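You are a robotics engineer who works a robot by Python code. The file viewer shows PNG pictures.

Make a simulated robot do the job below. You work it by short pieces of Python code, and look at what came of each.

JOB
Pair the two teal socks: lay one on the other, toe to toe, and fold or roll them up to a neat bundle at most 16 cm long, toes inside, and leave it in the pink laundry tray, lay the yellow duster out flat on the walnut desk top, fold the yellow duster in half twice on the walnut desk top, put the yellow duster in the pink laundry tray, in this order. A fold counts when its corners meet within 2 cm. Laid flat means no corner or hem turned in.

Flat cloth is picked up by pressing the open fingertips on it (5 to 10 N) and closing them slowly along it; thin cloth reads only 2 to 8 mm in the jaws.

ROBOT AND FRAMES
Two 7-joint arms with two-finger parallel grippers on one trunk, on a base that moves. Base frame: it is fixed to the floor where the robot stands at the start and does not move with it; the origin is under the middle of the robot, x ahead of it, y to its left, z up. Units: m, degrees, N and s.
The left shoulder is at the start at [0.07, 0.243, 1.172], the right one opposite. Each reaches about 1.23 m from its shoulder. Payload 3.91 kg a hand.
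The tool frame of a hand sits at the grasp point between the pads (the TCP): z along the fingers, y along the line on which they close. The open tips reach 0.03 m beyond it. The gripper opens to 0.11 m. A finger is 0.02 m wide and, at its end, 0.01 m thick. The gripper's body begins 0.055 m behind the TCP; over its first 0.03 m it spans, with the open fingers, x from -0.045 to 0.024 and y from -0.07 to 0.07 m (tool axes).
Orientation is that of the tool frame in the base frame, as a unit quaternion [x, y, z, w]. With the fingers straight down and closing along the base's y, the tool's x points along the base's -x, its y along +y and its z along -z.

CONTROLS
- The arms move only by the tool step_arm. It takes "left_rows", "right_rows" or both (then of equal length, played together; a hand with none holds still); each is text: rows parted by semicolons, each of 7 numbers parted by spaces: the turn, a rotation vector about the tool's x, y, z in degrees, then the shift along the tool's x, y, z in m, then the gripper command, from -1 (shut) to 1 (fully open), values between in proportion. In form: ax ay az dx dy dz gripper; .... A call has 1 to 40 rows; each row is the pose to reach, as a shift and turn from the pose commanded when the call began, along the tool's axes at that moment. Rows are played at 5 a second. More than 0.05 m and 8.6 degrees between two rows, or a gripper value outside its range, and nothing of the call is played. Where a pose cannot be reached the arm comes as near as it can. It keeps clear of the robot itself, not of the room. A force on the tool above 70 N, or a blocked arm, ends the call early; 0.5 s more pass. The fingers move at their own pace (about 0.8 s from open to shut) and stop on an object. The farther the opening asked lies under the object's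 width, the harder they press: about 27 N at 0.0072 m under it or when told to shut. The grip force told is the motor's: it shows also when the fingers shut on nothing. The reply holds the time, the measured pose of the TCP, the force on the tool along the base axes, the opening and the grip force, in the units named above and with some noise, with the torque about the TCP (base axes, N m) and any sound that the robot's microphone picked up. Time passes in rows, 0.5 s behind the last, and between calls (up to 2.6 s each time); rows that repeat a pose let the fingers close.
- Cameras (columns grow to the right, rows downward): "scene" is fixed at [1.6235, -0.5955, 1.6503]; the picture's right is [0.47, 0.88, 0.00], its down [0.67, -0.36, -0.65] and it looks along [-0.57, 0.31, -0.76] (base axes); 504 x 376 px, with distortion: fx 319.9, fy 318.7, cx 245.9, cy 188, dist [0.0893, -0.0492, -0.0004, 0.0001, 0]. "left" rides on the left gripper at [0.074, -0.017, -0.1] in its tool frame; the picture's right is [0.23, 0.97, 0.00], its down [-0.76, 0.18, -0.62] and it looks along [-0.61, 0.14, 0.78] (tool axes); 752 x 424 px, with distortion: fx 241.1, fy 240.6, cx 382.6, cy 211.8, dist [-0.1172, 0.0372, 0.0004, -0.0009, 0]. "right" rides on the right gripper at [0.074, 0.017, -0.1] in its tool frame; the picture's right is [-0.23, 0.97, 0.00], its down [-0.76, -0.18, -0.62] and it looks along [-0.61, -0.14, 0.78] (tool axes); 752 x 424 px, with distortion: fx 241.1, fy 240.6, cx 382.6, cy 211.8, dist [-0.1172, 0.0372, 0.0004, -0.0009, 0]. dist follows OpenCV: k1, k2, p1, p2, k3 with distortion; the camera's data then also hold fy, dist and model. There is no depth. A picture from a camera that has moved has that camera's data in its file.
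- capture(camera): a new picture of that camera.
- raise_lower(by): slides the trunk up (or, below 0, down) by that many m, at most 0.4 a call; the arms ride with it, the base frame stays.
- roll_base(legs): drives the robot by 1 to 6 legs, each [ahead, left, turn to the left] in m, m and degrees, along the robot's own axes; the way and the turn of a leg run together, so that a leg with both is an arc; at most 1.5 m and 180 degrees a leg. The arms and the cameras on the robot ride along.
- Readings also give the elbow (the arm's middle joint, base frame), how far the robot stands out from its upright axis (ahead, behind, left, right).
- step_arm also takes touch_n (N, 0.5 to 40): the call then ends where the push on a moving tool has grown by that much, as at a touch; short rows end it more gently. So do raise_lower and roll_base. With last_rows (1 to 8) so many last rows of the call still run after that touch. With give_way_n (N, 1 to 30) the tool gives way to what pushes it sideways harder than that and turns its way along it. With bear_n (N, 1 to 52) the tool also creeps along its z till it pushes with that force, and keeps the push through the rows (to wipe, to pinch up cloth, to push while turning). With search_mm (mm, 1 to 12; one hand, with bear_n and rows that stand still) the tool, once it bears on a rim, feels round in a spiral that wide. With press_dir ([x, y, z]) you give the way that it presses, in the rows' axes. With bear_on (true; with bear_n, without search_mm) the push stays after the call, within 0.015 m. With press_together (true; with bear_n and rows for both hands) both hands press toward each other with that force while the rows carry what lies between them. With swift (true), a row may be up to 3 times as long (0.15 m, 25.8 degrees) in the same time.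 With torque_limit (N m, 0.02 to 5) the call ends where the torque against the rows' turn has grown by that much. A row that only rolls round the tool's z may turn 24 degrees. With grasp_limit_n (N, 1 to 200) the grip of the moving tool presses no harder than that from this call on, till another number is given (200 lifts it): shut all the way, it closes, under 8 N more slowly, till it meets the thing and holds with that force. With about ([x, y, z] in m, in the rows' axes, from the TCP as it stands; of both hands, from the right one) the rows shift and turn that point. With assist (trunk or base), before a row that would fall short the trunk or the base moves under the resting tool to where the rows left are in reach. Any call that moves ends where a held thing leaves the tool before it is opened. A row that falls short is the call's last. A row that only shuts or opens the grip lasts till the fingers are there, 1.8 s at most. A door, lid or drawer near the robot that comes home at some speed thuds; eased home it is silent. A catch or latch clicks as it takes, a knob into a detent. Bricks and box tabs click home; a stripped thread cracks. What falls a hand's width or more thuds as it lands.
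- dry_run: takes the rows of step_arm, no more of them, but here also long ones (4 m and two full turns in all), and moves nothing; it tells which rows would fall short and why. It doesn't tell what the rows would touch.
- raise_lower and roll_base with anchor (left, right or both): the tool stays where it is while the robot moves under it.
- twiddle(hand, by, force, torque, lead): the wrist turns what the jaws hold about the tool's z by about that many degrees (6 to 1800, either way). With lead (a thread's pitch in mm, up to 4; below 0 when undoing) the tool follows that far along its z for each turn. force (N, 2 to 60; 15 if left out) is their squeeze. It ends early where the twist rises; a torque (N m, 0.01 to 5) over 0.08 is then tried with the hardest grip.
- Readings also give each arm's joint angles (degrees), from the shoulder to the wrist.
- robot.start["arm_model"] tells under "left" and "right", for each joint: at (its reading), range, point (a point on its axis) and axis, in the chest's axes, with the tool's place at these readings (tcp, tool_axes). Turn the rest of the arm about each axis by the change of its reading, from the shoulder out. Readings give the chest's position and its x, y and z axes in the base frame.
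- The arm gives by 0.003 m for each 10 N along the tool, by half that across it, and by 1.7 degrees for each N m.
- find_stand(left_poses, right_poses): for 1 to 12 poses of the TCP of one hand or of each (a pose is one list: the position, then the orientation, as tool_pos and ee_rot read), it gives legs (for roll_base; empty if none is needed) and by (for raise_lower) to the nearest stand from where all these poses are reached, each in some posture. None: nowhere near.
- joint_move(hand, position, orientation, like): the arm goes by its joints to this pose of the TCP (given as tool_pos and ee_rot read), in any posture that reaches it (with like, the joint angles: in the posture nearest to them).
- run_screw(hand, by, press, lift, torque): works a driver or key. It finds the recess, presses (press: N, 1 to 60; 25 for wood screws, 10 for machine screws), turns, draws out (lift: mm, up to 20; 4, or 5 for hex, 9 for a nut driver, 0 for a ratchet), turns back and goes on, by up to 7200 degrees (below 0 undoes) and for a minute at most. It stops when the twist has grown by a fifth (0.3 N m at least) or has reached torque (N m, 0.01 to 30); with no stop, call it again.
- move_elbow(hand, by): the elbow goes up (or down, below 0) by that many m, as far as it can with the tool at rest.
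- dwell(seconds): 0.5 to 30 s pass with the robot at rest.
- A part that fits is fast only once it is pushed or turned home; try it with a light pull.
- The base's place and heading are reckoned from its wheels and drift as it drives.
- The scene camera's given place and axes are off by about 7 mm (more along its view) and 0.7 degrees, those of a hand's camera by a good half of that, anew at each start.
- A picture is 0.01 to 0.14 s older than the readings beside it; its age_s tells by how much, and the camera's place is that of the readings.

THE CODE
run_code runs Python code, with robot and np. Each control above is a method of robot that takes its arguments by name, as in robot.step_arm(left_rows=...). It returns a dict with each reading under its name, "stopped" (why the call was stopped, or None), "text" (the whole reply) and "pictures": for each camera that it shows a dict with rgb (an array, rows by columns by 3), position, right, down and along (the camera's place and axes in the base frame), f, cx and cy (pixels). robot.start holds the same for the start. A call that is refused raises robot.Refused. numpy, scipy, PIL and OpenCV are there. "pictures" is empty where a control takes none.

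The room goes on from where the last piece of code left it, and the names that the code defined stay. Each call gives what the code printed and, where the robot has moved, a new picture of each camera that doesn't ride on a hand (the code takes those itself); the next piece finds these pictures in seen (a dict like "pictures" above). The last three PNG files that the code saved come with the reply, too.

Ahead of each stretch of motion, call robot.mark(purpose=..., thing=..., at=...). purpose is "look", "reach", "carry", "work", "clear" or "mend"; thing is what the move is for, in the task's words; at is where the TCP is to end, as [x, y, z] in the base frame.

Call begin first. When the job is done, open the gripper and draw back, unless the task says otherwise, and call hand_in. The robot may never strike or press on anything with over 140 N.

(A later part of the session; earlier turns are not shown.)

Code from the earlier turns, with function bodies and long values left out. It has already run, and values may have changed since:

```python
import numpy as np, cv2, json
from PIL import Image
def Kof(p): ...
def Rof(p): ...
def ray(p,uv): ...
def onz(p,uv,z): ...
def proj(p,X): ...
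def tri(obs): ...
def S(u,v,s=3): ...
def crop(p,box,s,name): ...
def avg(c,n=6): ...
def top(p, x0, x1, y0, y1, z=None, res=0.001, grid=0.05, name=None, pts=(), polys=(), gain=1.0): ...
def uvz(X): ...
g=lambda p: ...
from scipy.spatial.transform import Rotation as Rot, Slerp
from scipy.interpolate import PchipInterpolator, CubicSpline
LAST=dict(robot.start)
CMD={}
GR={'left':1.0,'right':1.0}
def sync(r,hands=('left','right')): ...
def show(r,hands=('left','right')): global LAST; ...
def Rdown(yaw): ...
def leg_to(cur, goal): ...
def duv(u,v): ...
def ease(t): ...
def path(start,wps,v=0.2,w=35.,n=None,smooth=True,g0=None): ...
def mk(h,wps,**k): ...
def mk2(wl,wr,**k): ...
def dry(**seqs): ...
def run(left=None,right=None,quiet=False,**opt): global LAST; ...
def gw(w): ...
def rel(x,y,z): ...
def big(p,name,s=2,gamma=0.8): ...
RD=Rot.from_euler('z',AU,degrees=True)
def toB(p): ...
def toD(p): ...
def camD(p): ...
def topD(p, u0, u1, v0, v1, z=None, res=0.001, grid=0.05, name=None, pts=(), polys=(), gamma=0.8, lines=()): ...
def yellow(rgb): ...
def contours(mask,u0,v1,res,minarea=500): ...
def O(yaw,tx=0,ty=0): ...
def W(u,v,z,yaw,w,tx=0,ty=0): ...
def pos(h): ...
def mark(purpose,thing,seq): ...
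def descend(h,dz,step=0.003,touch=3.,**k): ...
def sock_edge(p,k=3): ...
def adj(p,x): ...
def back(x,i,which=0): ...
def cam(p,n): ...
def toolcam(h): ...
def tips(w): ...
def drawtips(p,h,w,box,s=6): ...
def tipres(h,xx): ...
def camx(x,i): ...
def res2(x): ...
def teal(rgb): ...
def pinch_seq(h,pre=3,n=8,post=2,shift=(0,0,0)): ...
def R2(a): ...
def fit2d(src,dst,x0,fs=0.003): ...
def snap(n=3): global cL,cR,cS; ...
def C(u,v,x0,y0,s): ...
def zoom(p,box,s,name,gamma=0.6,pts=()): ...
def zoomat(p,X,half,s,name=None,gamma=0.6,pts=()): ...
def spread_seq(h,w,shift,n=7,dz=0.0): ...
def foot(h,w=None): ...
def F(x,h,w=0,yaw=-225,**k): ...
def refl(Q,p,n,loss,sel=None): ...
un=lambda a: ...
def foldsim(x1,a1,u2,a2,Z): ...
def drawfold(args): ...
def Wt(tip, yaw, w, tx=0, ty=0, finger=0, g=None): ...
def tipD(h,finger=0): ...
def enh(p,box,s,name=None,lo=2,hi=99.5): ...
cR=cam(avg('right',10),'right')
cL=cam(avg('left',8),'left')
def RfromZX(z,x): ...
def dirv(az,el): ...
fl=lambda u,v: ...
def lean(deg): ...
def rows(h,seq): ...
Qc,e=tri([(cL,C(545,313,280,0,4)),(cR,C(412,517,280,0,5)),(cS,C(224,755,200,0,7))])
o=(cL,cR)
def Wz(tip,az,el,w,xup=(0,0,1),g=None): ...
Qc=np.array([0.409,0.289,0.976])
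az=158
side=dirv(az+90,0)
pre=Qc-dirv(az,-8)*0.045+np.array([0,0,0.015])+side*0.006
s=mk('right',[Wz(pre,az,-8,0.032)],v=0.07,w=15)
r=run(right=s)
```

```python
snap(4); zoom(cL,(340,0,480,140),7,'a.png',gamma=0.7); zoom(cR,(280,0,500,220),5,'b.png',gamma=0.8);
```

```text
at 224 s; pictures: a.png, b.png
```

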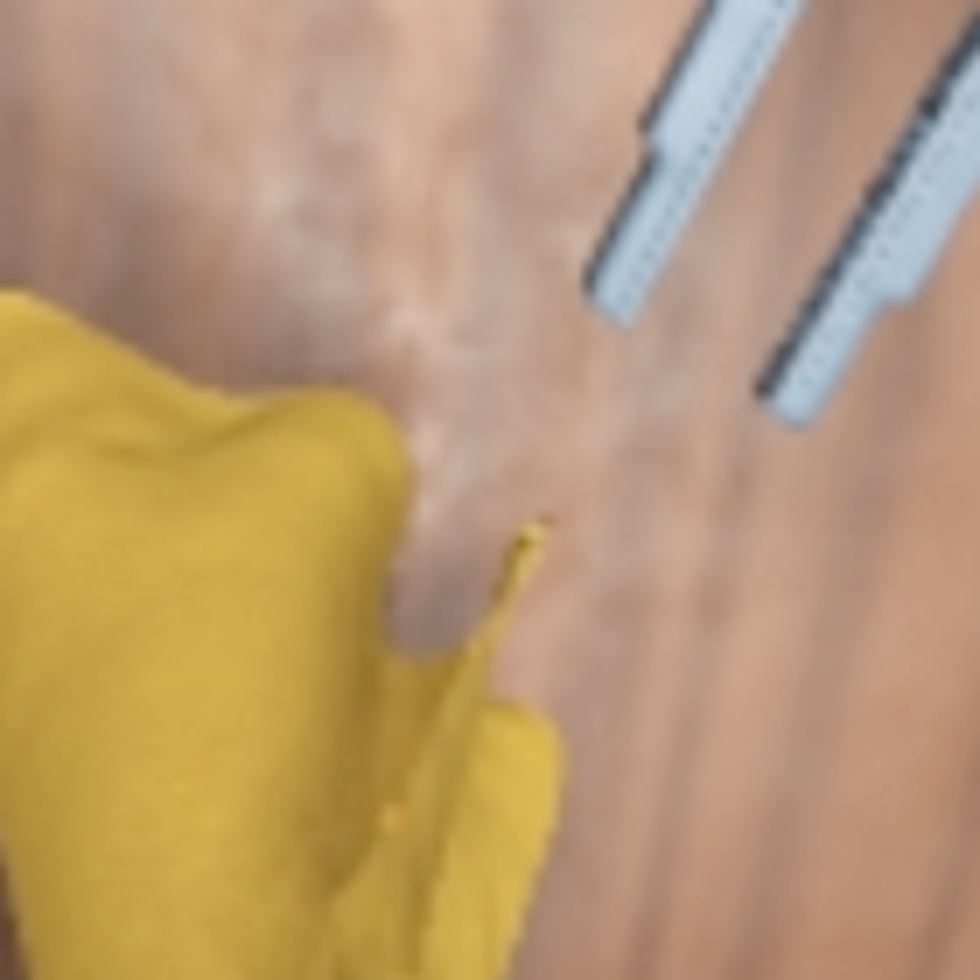

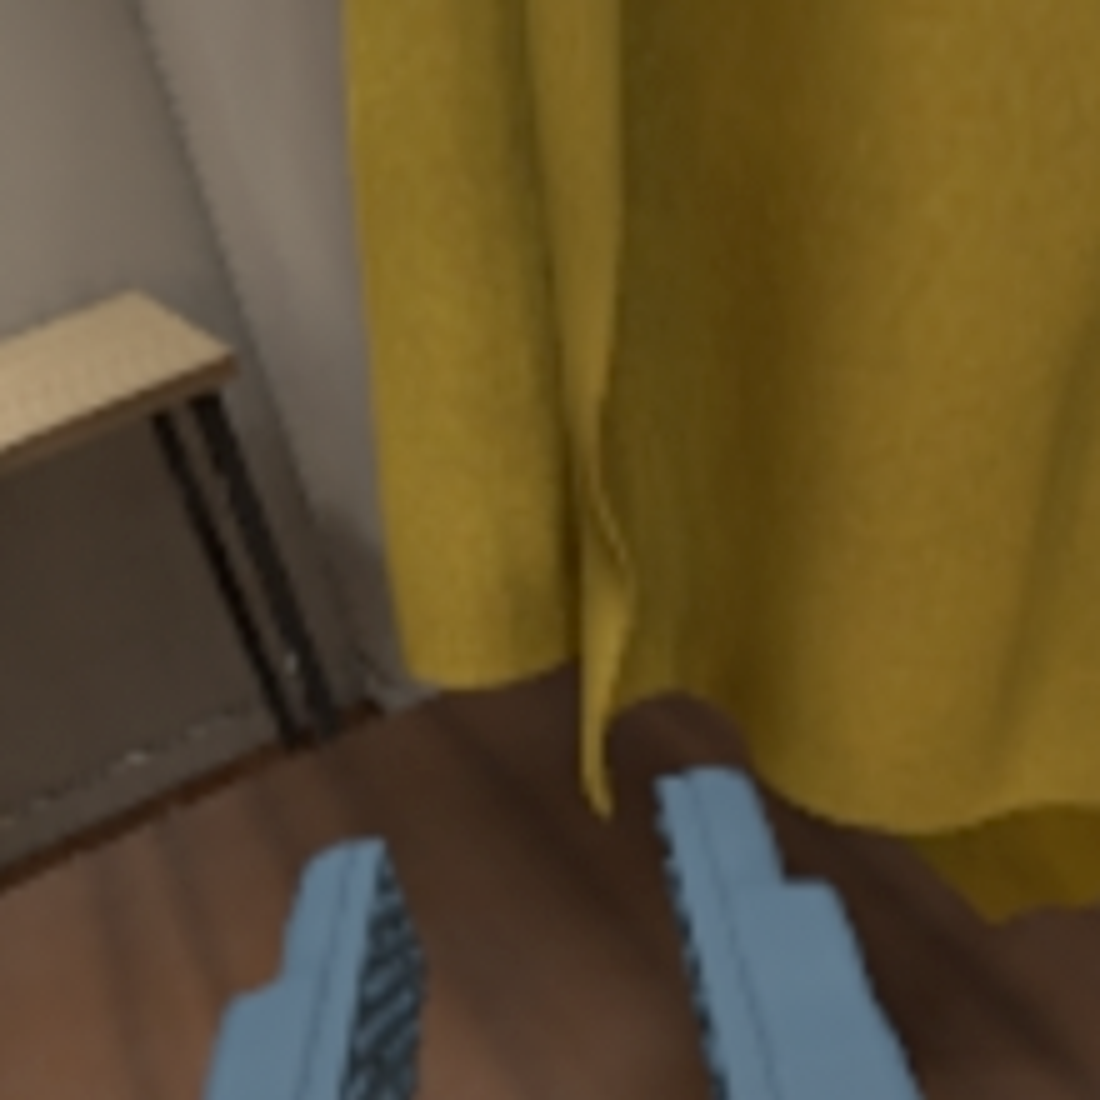

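```python
Qc,e=tri([(cL,C(550,520,340,0,7)),(cR,C(610,820,280,0,5))]); print(Qc,e)
Rr=RD.inv()*Rot.from_quat(LAST['right_ee_rot']); loc=Rr.inv().apply(Qc-pos('right')); print('Q in tool',loc)
for sg in (1,-1):
    t=pos('right')+Rr.apply([0.01,sg*0.0173,0.03]); print(sg,(proj(cL,t)[0]+.5-[340,0])*7)
adv=loc[2]-0.03+0.022; dx=loc[0]+0.014; dy=loc[1]-0.005; print(adv,dx,dy)
assert 0.05<adv<0.085 and abs(dx)<0.012 and abs(dy)<0.01
p,R=CMD['right']; g=GR['right']
s=path((p,R),[(p+R.apply([dx,dy,adv*0.4]),R,g),(p+R.apply([dx,dy,adv]),R,g)],g0=g,v=0.05)
e_=s[-1][0]; s+=[(e_+R.apply([0,0.004*k,0]),R,g+(-1-g)*k) for k in (0.33,0.66,1,1,1)]
r=run(right=s)
snap(2); zoom(cL,(340,0,480,140),7,'a.png',gamma=0.7); zoom(cR,(280,20,500,240),5,'b.png',gamma=0.8);
```

```text
[0.41496447 0.28927729 0.97576232] [0.0028311530180380085, 0.0028311530180381364]
Q in tool [-0.01673623  0.00884491  0.07274348]
1 [616.69546554 332.67692166]
-1 [760.21921454 416.29730444]
0.06474347726471191 -0.0027362260809631455 0.0038449143072966365
t 227.6 stopped: None | base [0.4954, -0.8486, 71.3]
  right [0.7991, -0.2069, 0.9904] F [0.0, 0.5, 0.3] w 0.0021 g 27.1 q [82.3, 57.6, -99.3, 121.5, 44.1, 4.1, -146.8] elb [1.2643, -0.7002, 1.1306]
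   ["right joints allow a turn about the tool's z of: [350.0, -140.0]"]
at 228 s; pictures: scene, a.png, b.png
```

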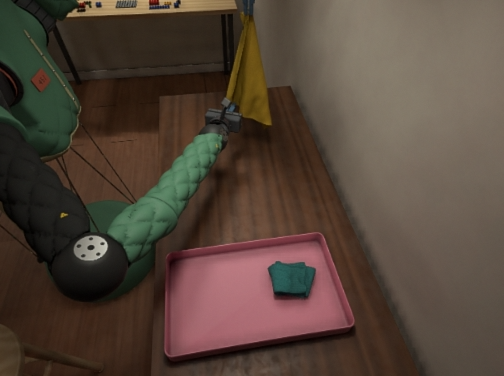

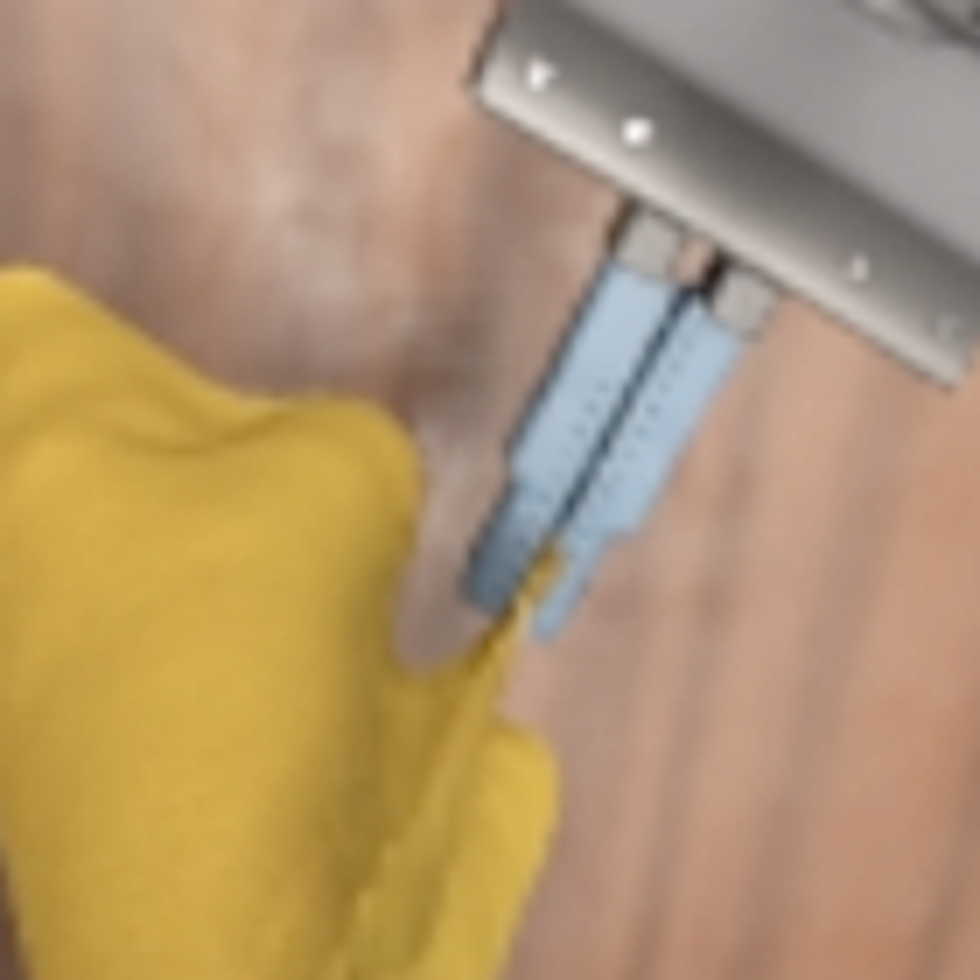

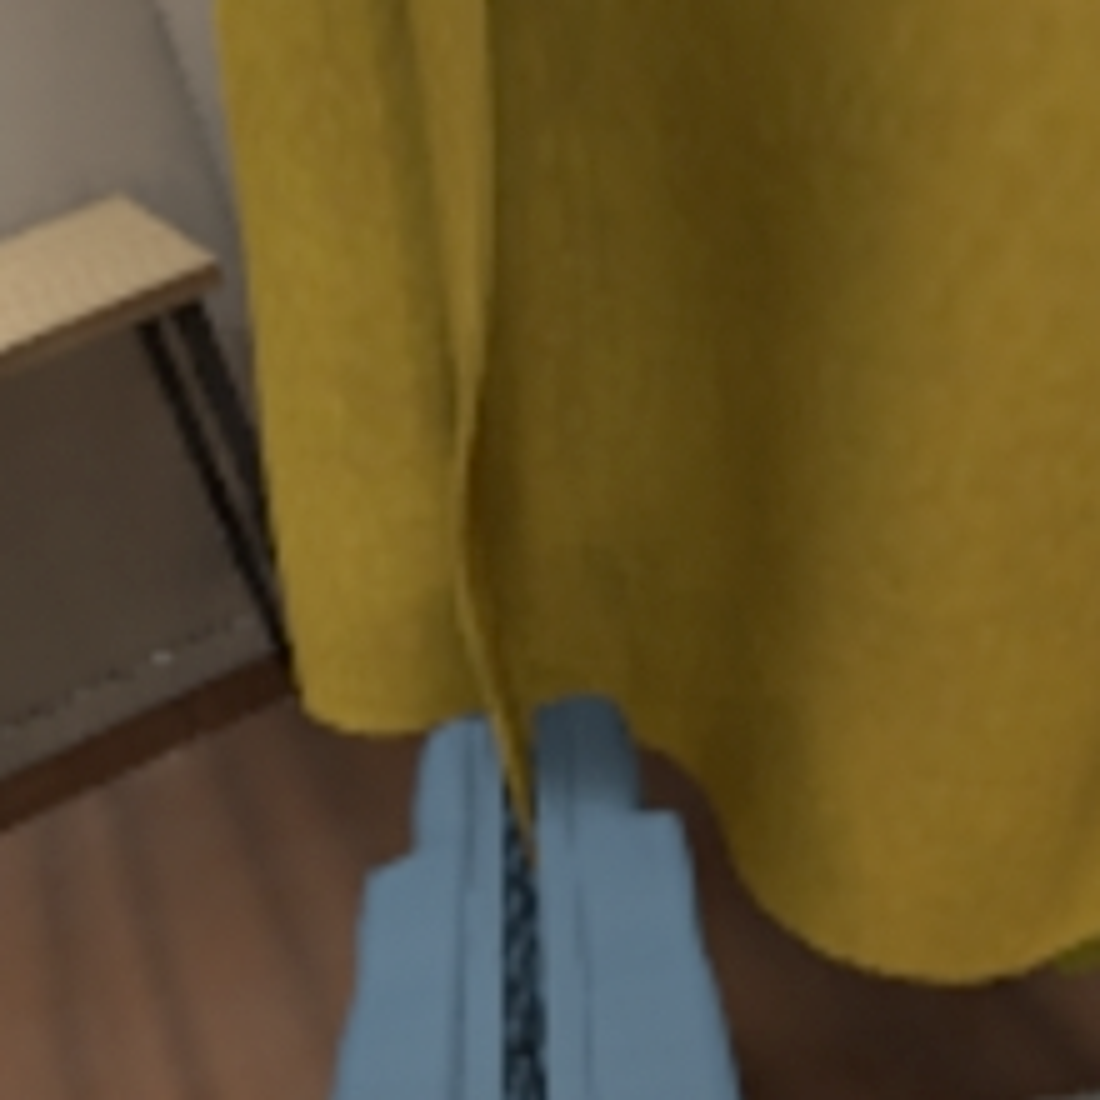

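```python
tl0,tr0=tipD('left'),tipD('right'); print(tl0,tr0,np.linalg.norm(tl0-tr0))
d0=(tr0-tl0); D0=np.linalg.norm(d0); d0/=D0
c0=(tl0+tr0)/2; c1_=np.array([0.44,0.46,1.205])
Rr0=CMD['right'][1]; Rr1=O(-90); slr=Slerp([0,1],Rot.concatenate([Rr0,Rr1]))
n=26; wts=np.ones(n); wts[[0,-1]]=.33; wts[[1,-2]]=.7; ks=np.cumsum(wts)/wts.sum(); ks=np.clip(ks,0,1)
om=np.arccos(d0[0]); sl=[];sr=[]
for k in ks:
    d=(np.sin((1-k)*om)*d0+np.sin(k*om)*np.array([1,0,0]))/np.sin(om)
    Dk=D0+(0.278-D0)*min(1,k*4)-0.012*np.sin(np.pi*k)
    c=c0+(c1_-c0)*np.array([k,k,np.sin(k*np.pi/2)])
    sl.append(Wt(c-d*Dk/2,80*(1-k),0,g=-1.)); R=slr(k); sr.append((toB(c+d*Dk/2)-R.apply([0,0,.03]),R,-1.))
r=dry(left=sl,right=sr)
```

```text
[0.3974151  0.34979589 1.27570006] [0.3940131  0.29807817 0.98628563] 0.29401872140651175
DRY every row is in reach
at 228 s; pictures: scene
```

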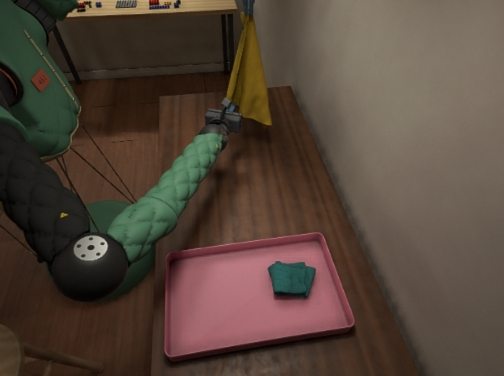

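```python
mark('work','yellow duster',sr); r=run(left=sl,right=sr); print(tipD('left'),tipD('right'))
```

```text
t 233.4 stopped: None | base [0.4954, -0.8487, 71.3]
  left [0.7402, -0.0033, 1.2357] F [-0.2, 0.6, 0.7] w 0.0024 g 26.6 q [108.9, 23.8, -91.4, 78.0, 105.2, -99.3, 54.9] elb [0.2719, -0.1856, 1.3422]
  right [1.0067, -0.0949, 1.2343] F [0.1, 1.1, -0.5] w 0.0021 g 26.9 q [129.4, 33.4, -125.2, 82.3, -56.9, 84.6, -52.3] elb [1.1281, -0.5915, 1.462]
   ["left joints allow a turn about the tool's z of: [220.0, -120.0]", "right joints allow a turn about the tool's z of: [230.0, -120.0]"]
[0.29904085 0.46000692 1.20570006] [0.58074313 0.46077482 1.20430108]
at 233 s; pictures: scene
```

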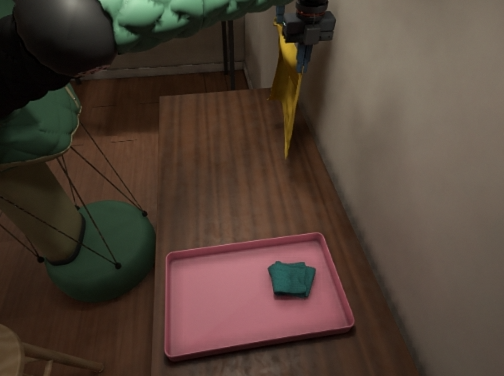

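```python
snap(4); big(cL,'a.png',gamma=0.9); big(cR,'b.png',gamma=0.7); zoom(cS,(200,0,380,180),6,'c.png',gamma=0.7);
```

```text
at 234 s; pictures: a.png, b.png, c.png
```

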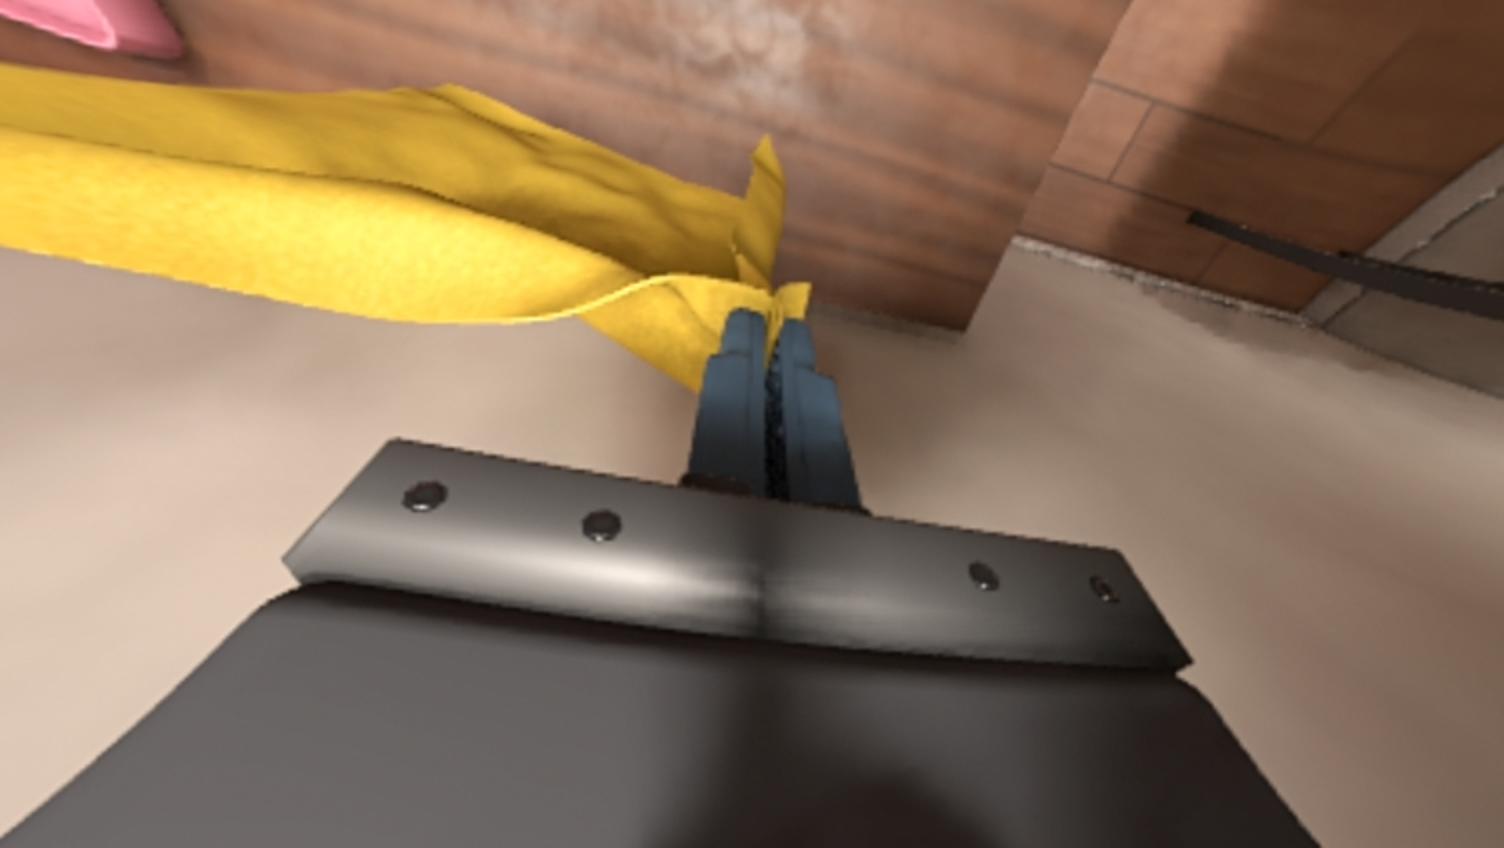

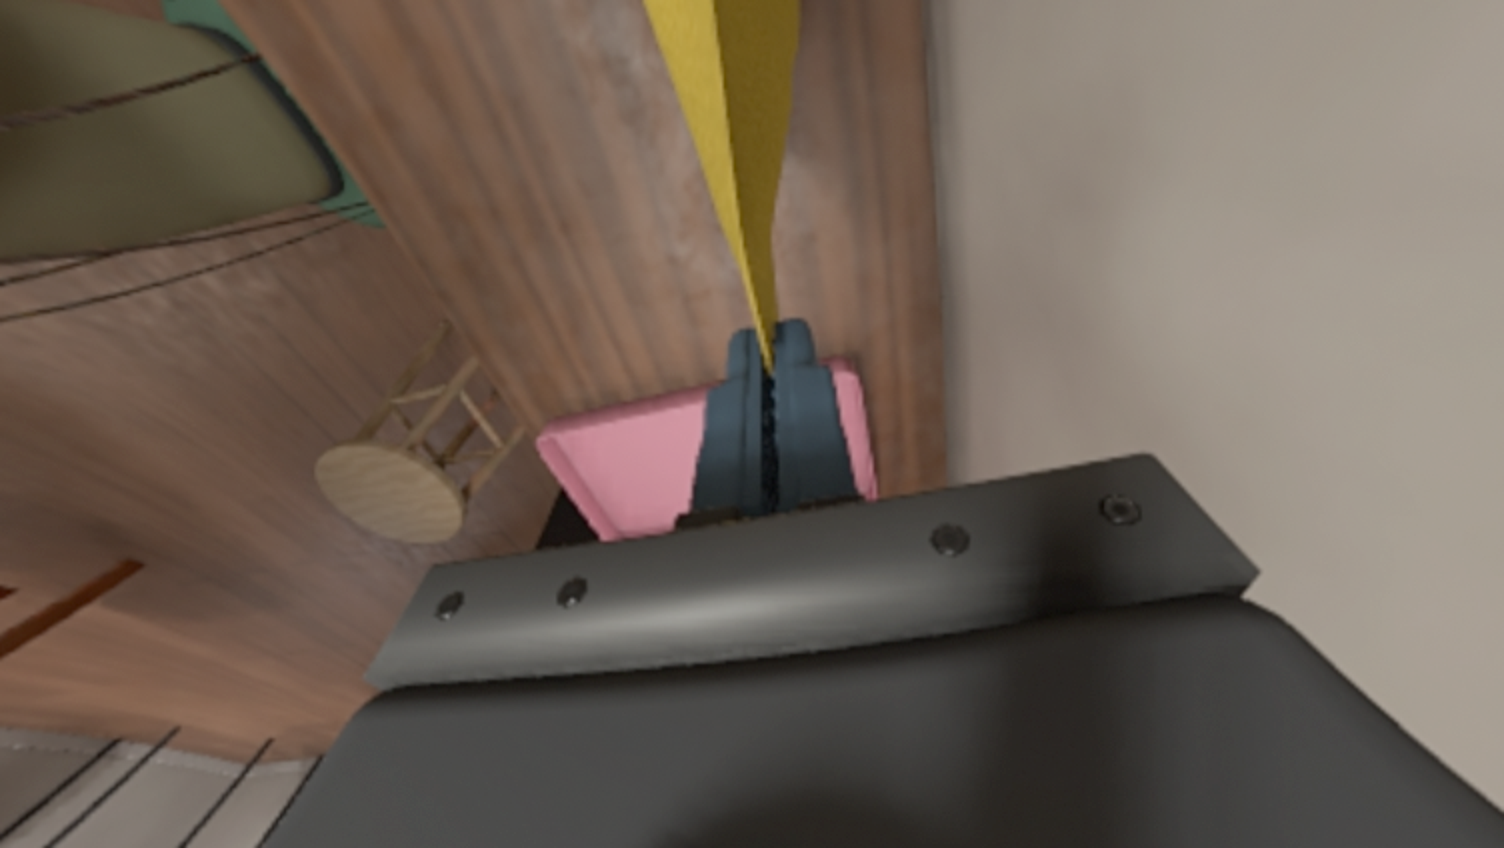

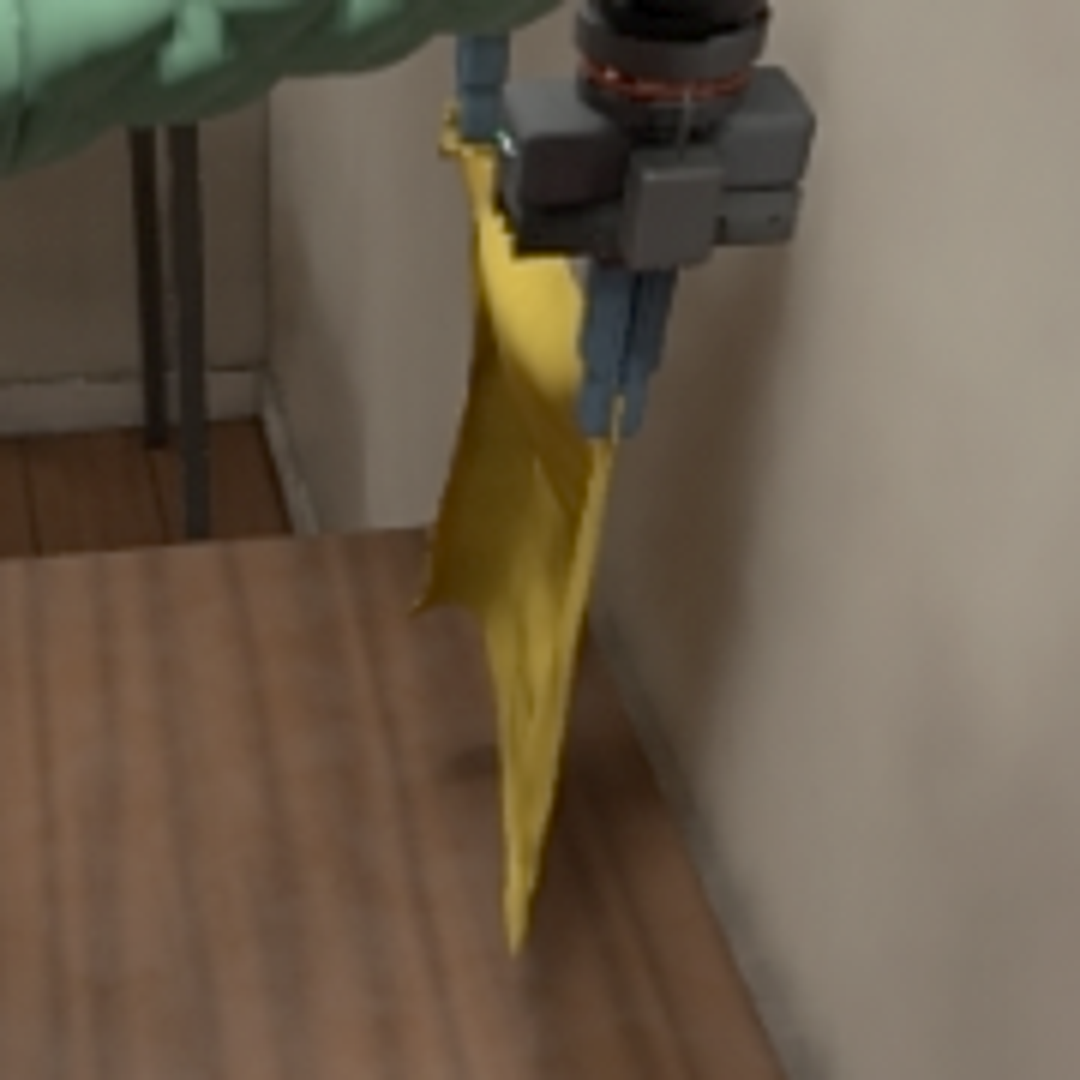

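```python
print('Ca',tri([(cL,S(766,135,2)),(cS,C(410,613,200,0,6))]))
print('D3 ray', [onz(cS,C(515,957,200,0,6),z)[0].round(3) for z in (0.85,0.87,0.89)])
for q in [(742,200),(640,165),(520,115),(445,87),(200,85)]: print(q,onz(cL,S(*q,2),0.875).round(3))
zoom(cL,(330,40,430,180),8,'a.png',gamma=0.9);
```

```text
Ca (array([0.30112003, 0.43853651, 0.9183026 ]), [0.003135804618924196, 0.0031358046189242598])
D3 ray [array([0.544, 0.464, 0.85 ]), array([0.563, 0.457, 0.87 ]), array([0.582, 0.451, 0.89 ])]
(742, 200) [[0.308 0.498 0.875]]
(640, 165) [[0.402 0.487 0.875]]
(520, 115) [[0.505 0.467 0.875]]
(445, 87) [[0.566 0.458 0.875]]
(200, 85) [[0.757 0.503 0.875]]
at 234 s; pictures: a.png
```

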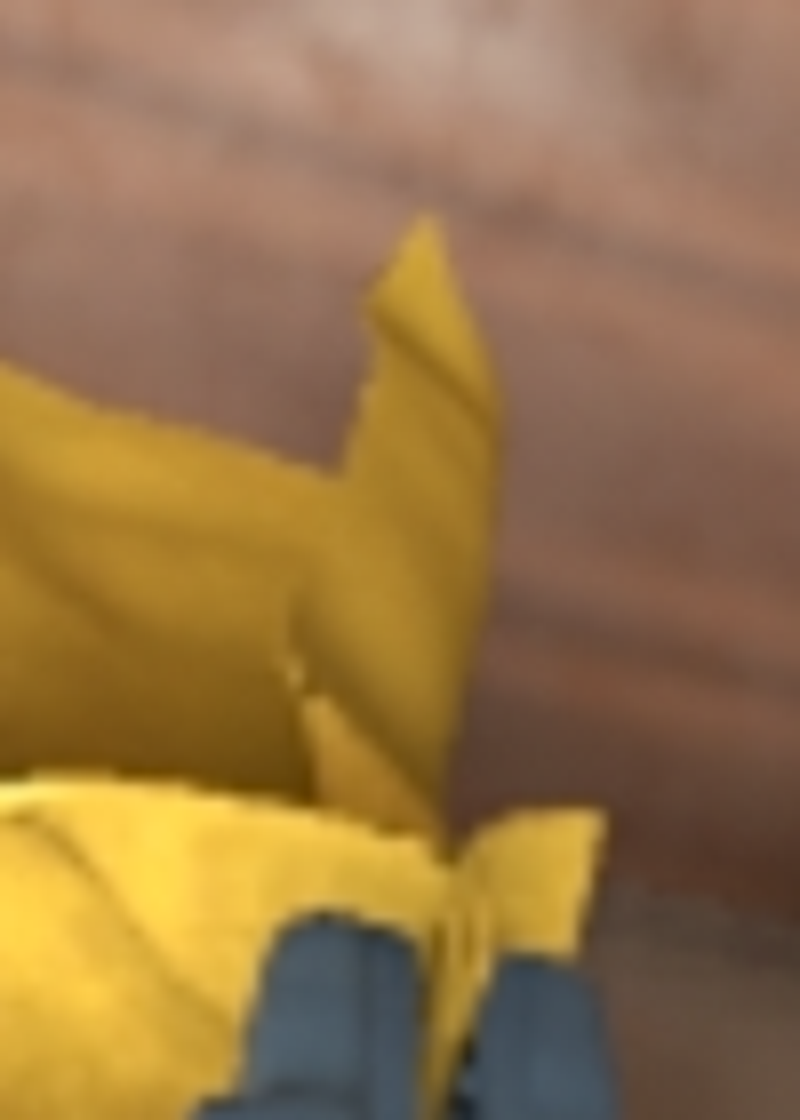

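```python
q=mk2([Wt([0.252,0.475,1.165],-55,0,g=-1.)],[Wt([0.54,0.475,1.175],-90,0,g=-1.)],v=0.05,w=22); r=dry(**q); assert 'every row' in r['text']
mark('work','yellow duster',q['left']); r=run(**q); print(tipD('left'),tipD('right'))
```

```text
DRY every row is in reach
t 237.6 stopped: None | base [0.4954, -0.8486, 71.3]
  left [0.6983, 0.0262, 1.1962] F [6.5, -1.7, 0.1] w 0.0024 g 27.0 q [104.7, 27.7, -89.2, 79.3, 101.4, -99.2, -2.6] elb [0.2389, -0.1785, 1.3037]
  right [0.9725, -0.0675, 1.2034] F [-6.6, 2.1, -0.1] w 0.0021 g 27.6 q [126.3, 30.4, -124.2, 81.2, -57.3, 82.2, -50.2] elb [1.1105, -0.5595, 1.4457]
   ["left joints allow a turn about the tool's z of: [160.0, -180.0]", "right joints allow a turn about the tool's z of: [230.0, -120.0]"]
[0.25004174 0.47391562 1.1662012 ] [0.53936207 0.47553063 1.17340102]
at 238 s; pictures: scene
```

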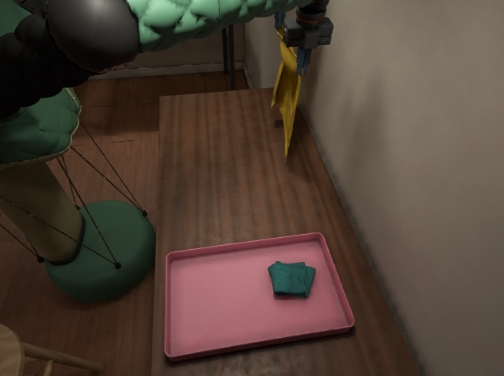

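```python
snap(4); big(cL,'a.png',gamma=0.9); zoom(cS,(200,0,380,180),6,'c.png',gamma=0.7);
```

```text
at 239 s; pictures: a.png, c.png
```

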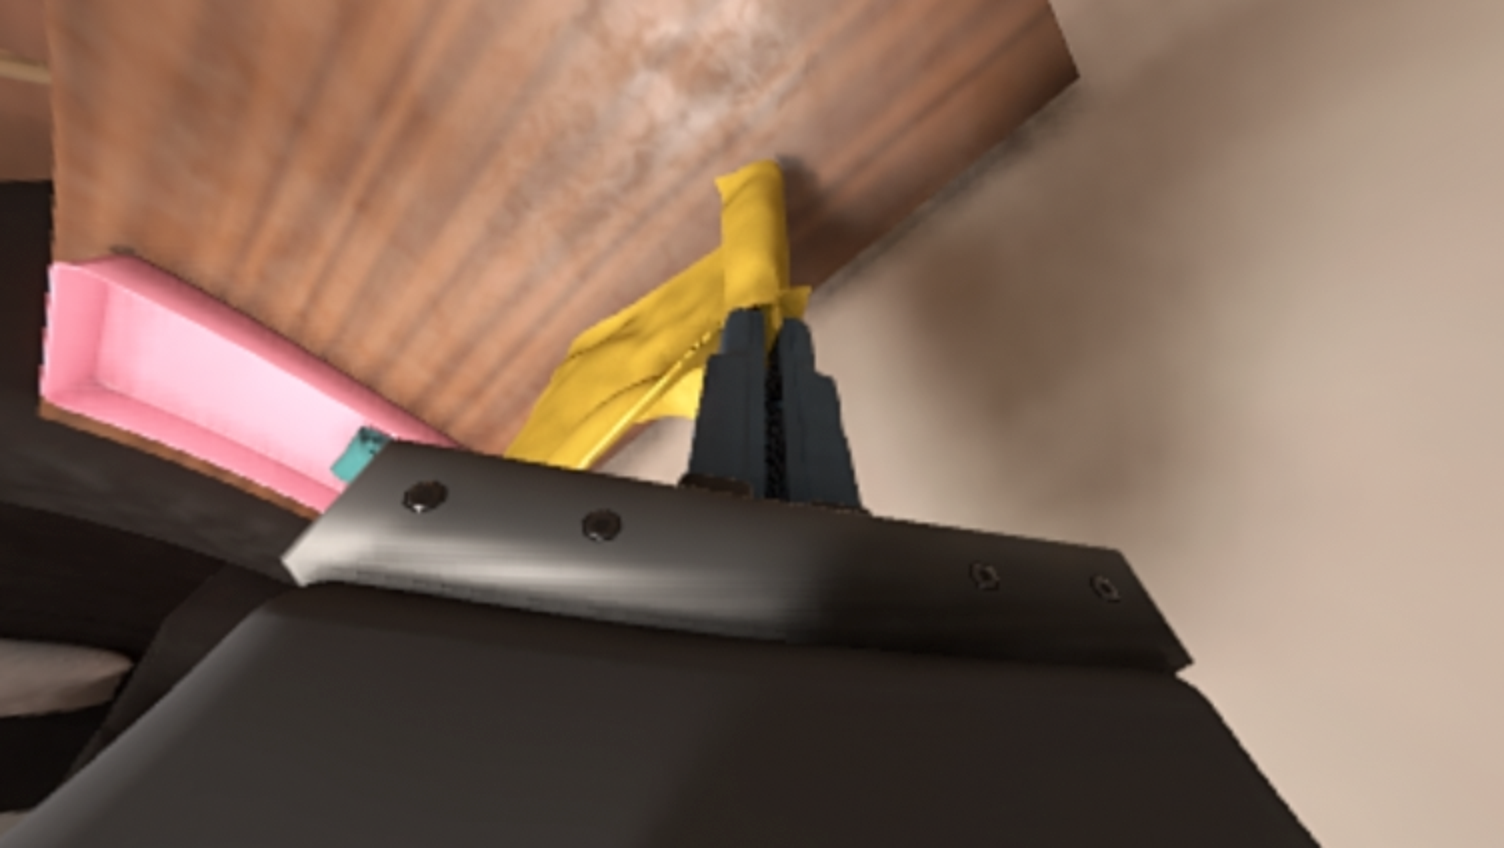

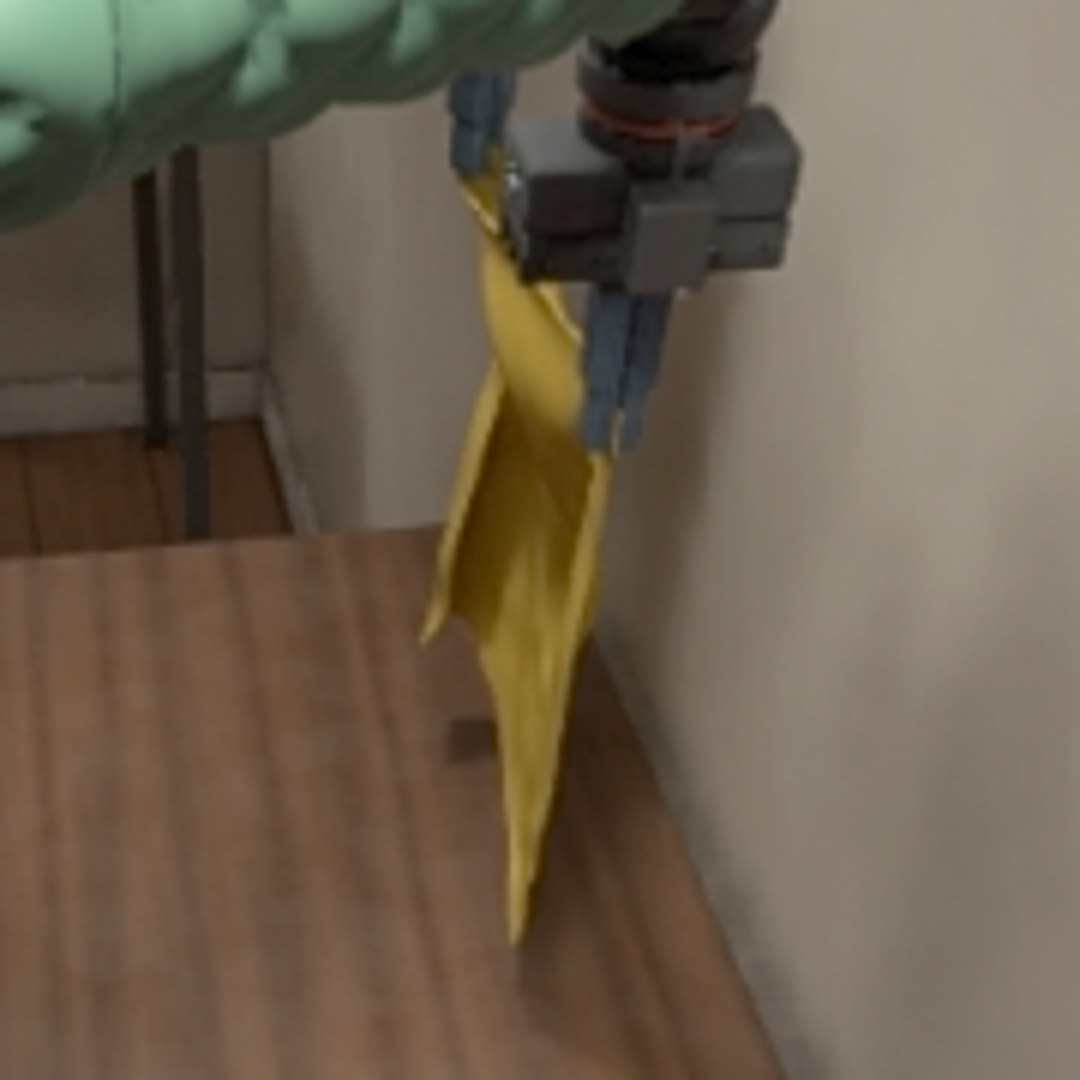

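```python
q=mk2([Wt([0.26,0.475,1.165],-30,0,g=-1.),Wt([0.262,0.475,1.165],50,0,g=-1.)],[Wt([0.54,0.475,1.175],-90,0,g=-1.)],v=0.05,w=32); r=dry(left=q['left']); assert 'every row' in r['text']
mark('mend','yellow duster',q['left']); r=run(left=q['left']); print(tipD('left'),tipD('right'))
```

```text
DRY every row is in reach
t 242.9 stopped: None | base [0.4954, -0.8486, 71.3]
  left [0.7093, 0.0226, 1.1949] F [0.4, -0.6, -0.6] w 0.0023 g 27.0 q [108.1, 26.7, -95.1, 78.9, 105.0, -95.8, 101.7] elb [0.246, -0.1852, 1.3292]
   ["left joints allow a turn about the tool's z of: [270.0, -70.0]"]
[0.26144536 0.47421668 1.16490012] [0.54090948 0.47610156 1.17320078]
at 243 s; pictures: scene
```

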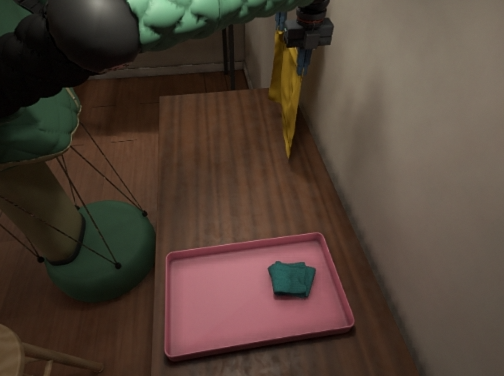

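```python
snap(4); big(cL,'a.png',gamma=0.9); zoom(cS,(200,0,380,180),6,'c.png',gamma=0.7);
```

```text
at 244 s; pictures: a.png, c.png
```

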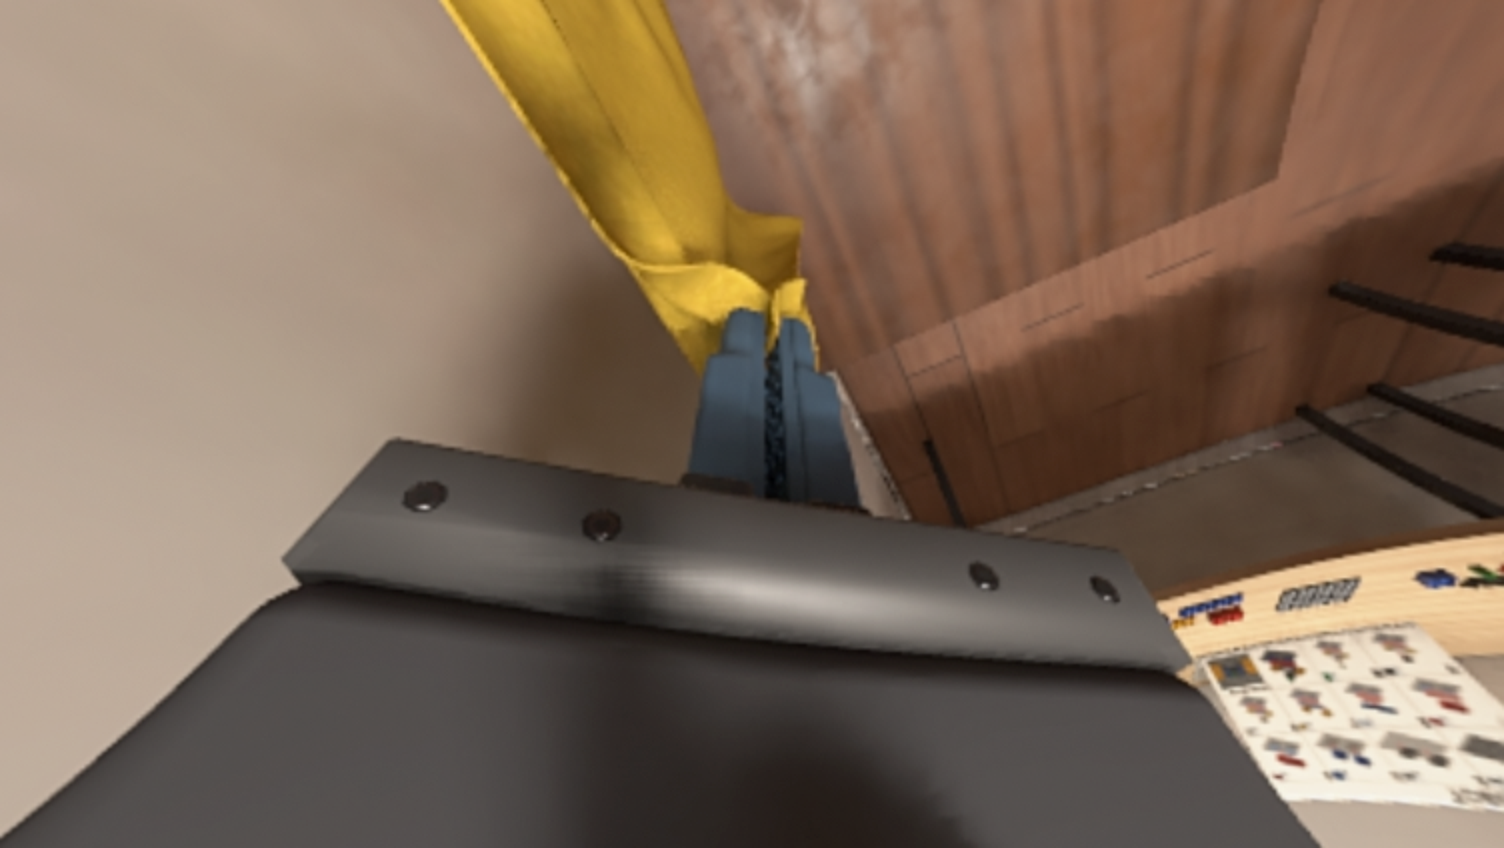

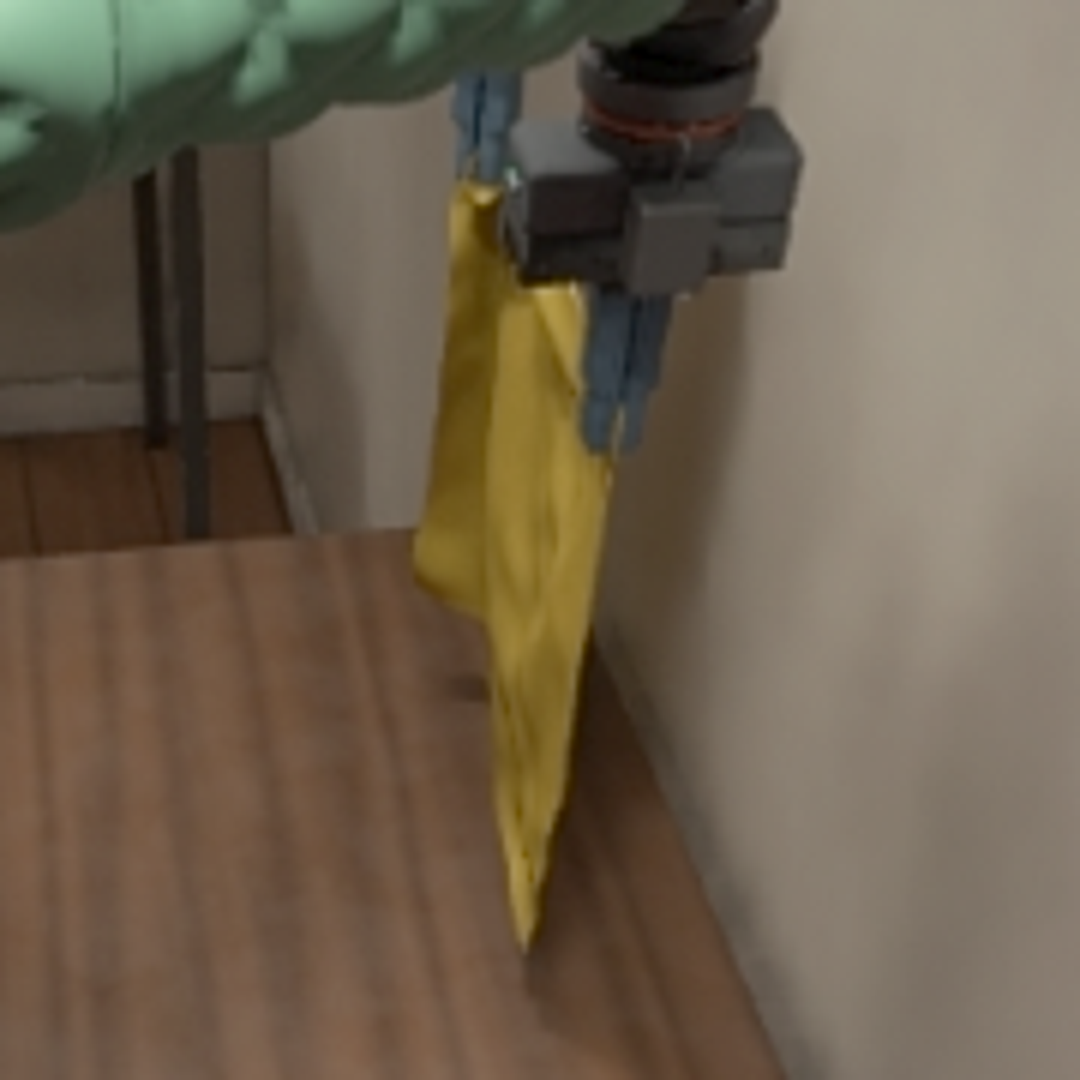

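```python
print(onz(cL,S(800,218,2),0.87),onz(cL,S(728,205,2),0.85),tri([(cL,S(800,218,2)),(cS,C(417,575,200,0,6))]))
def both(pts,v=0.07,w=30,n=None):
    # pts: (u_left,v,z,left yaw,span)
    wl=[Wt([u,vv,z-dz],yl,0,g=-1.) for u,vv,z,yl,sp,dz in pts]; wr=[Wt([u+sp,vv,z],-90,0,g=-1.) for u,vv,z,yl,sp,dz in pts]
    T=[0]; prev=(CMD['left'][0],CMD['left'][1])
    for a in wl:
        T.append(T[-1]+max(np.linalg.norm(a[0]-prev[0])/v,np.degrees((prev[1].inv()*a[1]).magnitude())/w,0.05)); prev=a
    return sync_path(dict(left=wl,right=wr),T,n)
def sync_path(wps,T,n=None):
    T=np.array(T,float); n=n or int(np.ceil(T[-1]*5))+2
    wts=np.ones(n); wts[[0,-1]]=.33; wts[[1,-2]]=.7; ts=np.clip(np.cumsum(wts)/wts.sum()*T[-1],0,T[-1]); out={}
    for h,w_ in wps.items():
        f=PchipInterpolator(T,np.array([CMD[h][0]]+[a[0] for a in w_])); sl_=Slerp(T,Rot.concatenate([CMD[h][1]]+[a[1] for a in w_])); gs=[GR[h]]+[a[2] for a in w_]
        out[h]=[(f(t),sl_(t),float(np.interp(t,T,gs))) for t in ts]
    return out
q=both([(0.22,0.50,1.135,68,0.276,0.006),(0.25,0.46,1.108,68,0.276,0.006),(0.28,0.39,1.075,60,0.277,0.005),(0.29,0.32,1.025,48,0.278,0.004)])
print(len(q['left'])); r=dry(**q); assert 'every row' in r['text']
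robot.mark(purpose='work',thing='yellow duster',at=[float(x) for x in toB([0.29,0.09,0.82])]); r=run(**q)
snap(3); big(cL,'a.png',gamma=0.9); zoom(cS,(150,0,350,220),5,'c.png',gamma=0.7); big(cR,'b.png')
```

```text
[[0.20630843 0.46468126 0.87      ]] [[0.24031577 0.5171713  0.85      ]] (array([0.20990971, 0.46483882, 0.88232183]), [0.0008422939490074377, 0.0008422939490073133])
23
DRY every row is in reach
t 249.4 stopped: None | base [0.4954, -0.8486, 71.3]
  left [0.6832, -0.1328, 1.0525] F [1.0, -0.7, -0.6] w 0.0023 g 27.1 q [103.6, 34.0, -99.3, 106.1, 100.1, -85.2, 118.6] elb [0.1816, -0.1835, 1.283]
  right [0.9505, -0.2227, 1.0541] F [-0.1, 0.5, -0.3] w 0.0021 g 27.4 q [122.7, 45.1, -124.2, 109.8, -71.5, 73.6, -34.2] elb [1.2046, -0.6434, 1.3783]
   ["left joints allow a turn about the tool's z of: [290.0, -50.0]", "right joints allow a turn about the tool's z of: [210.0, -140.0]"]
at 250 s; pictures: scene, a.png, c.png, b.png
```

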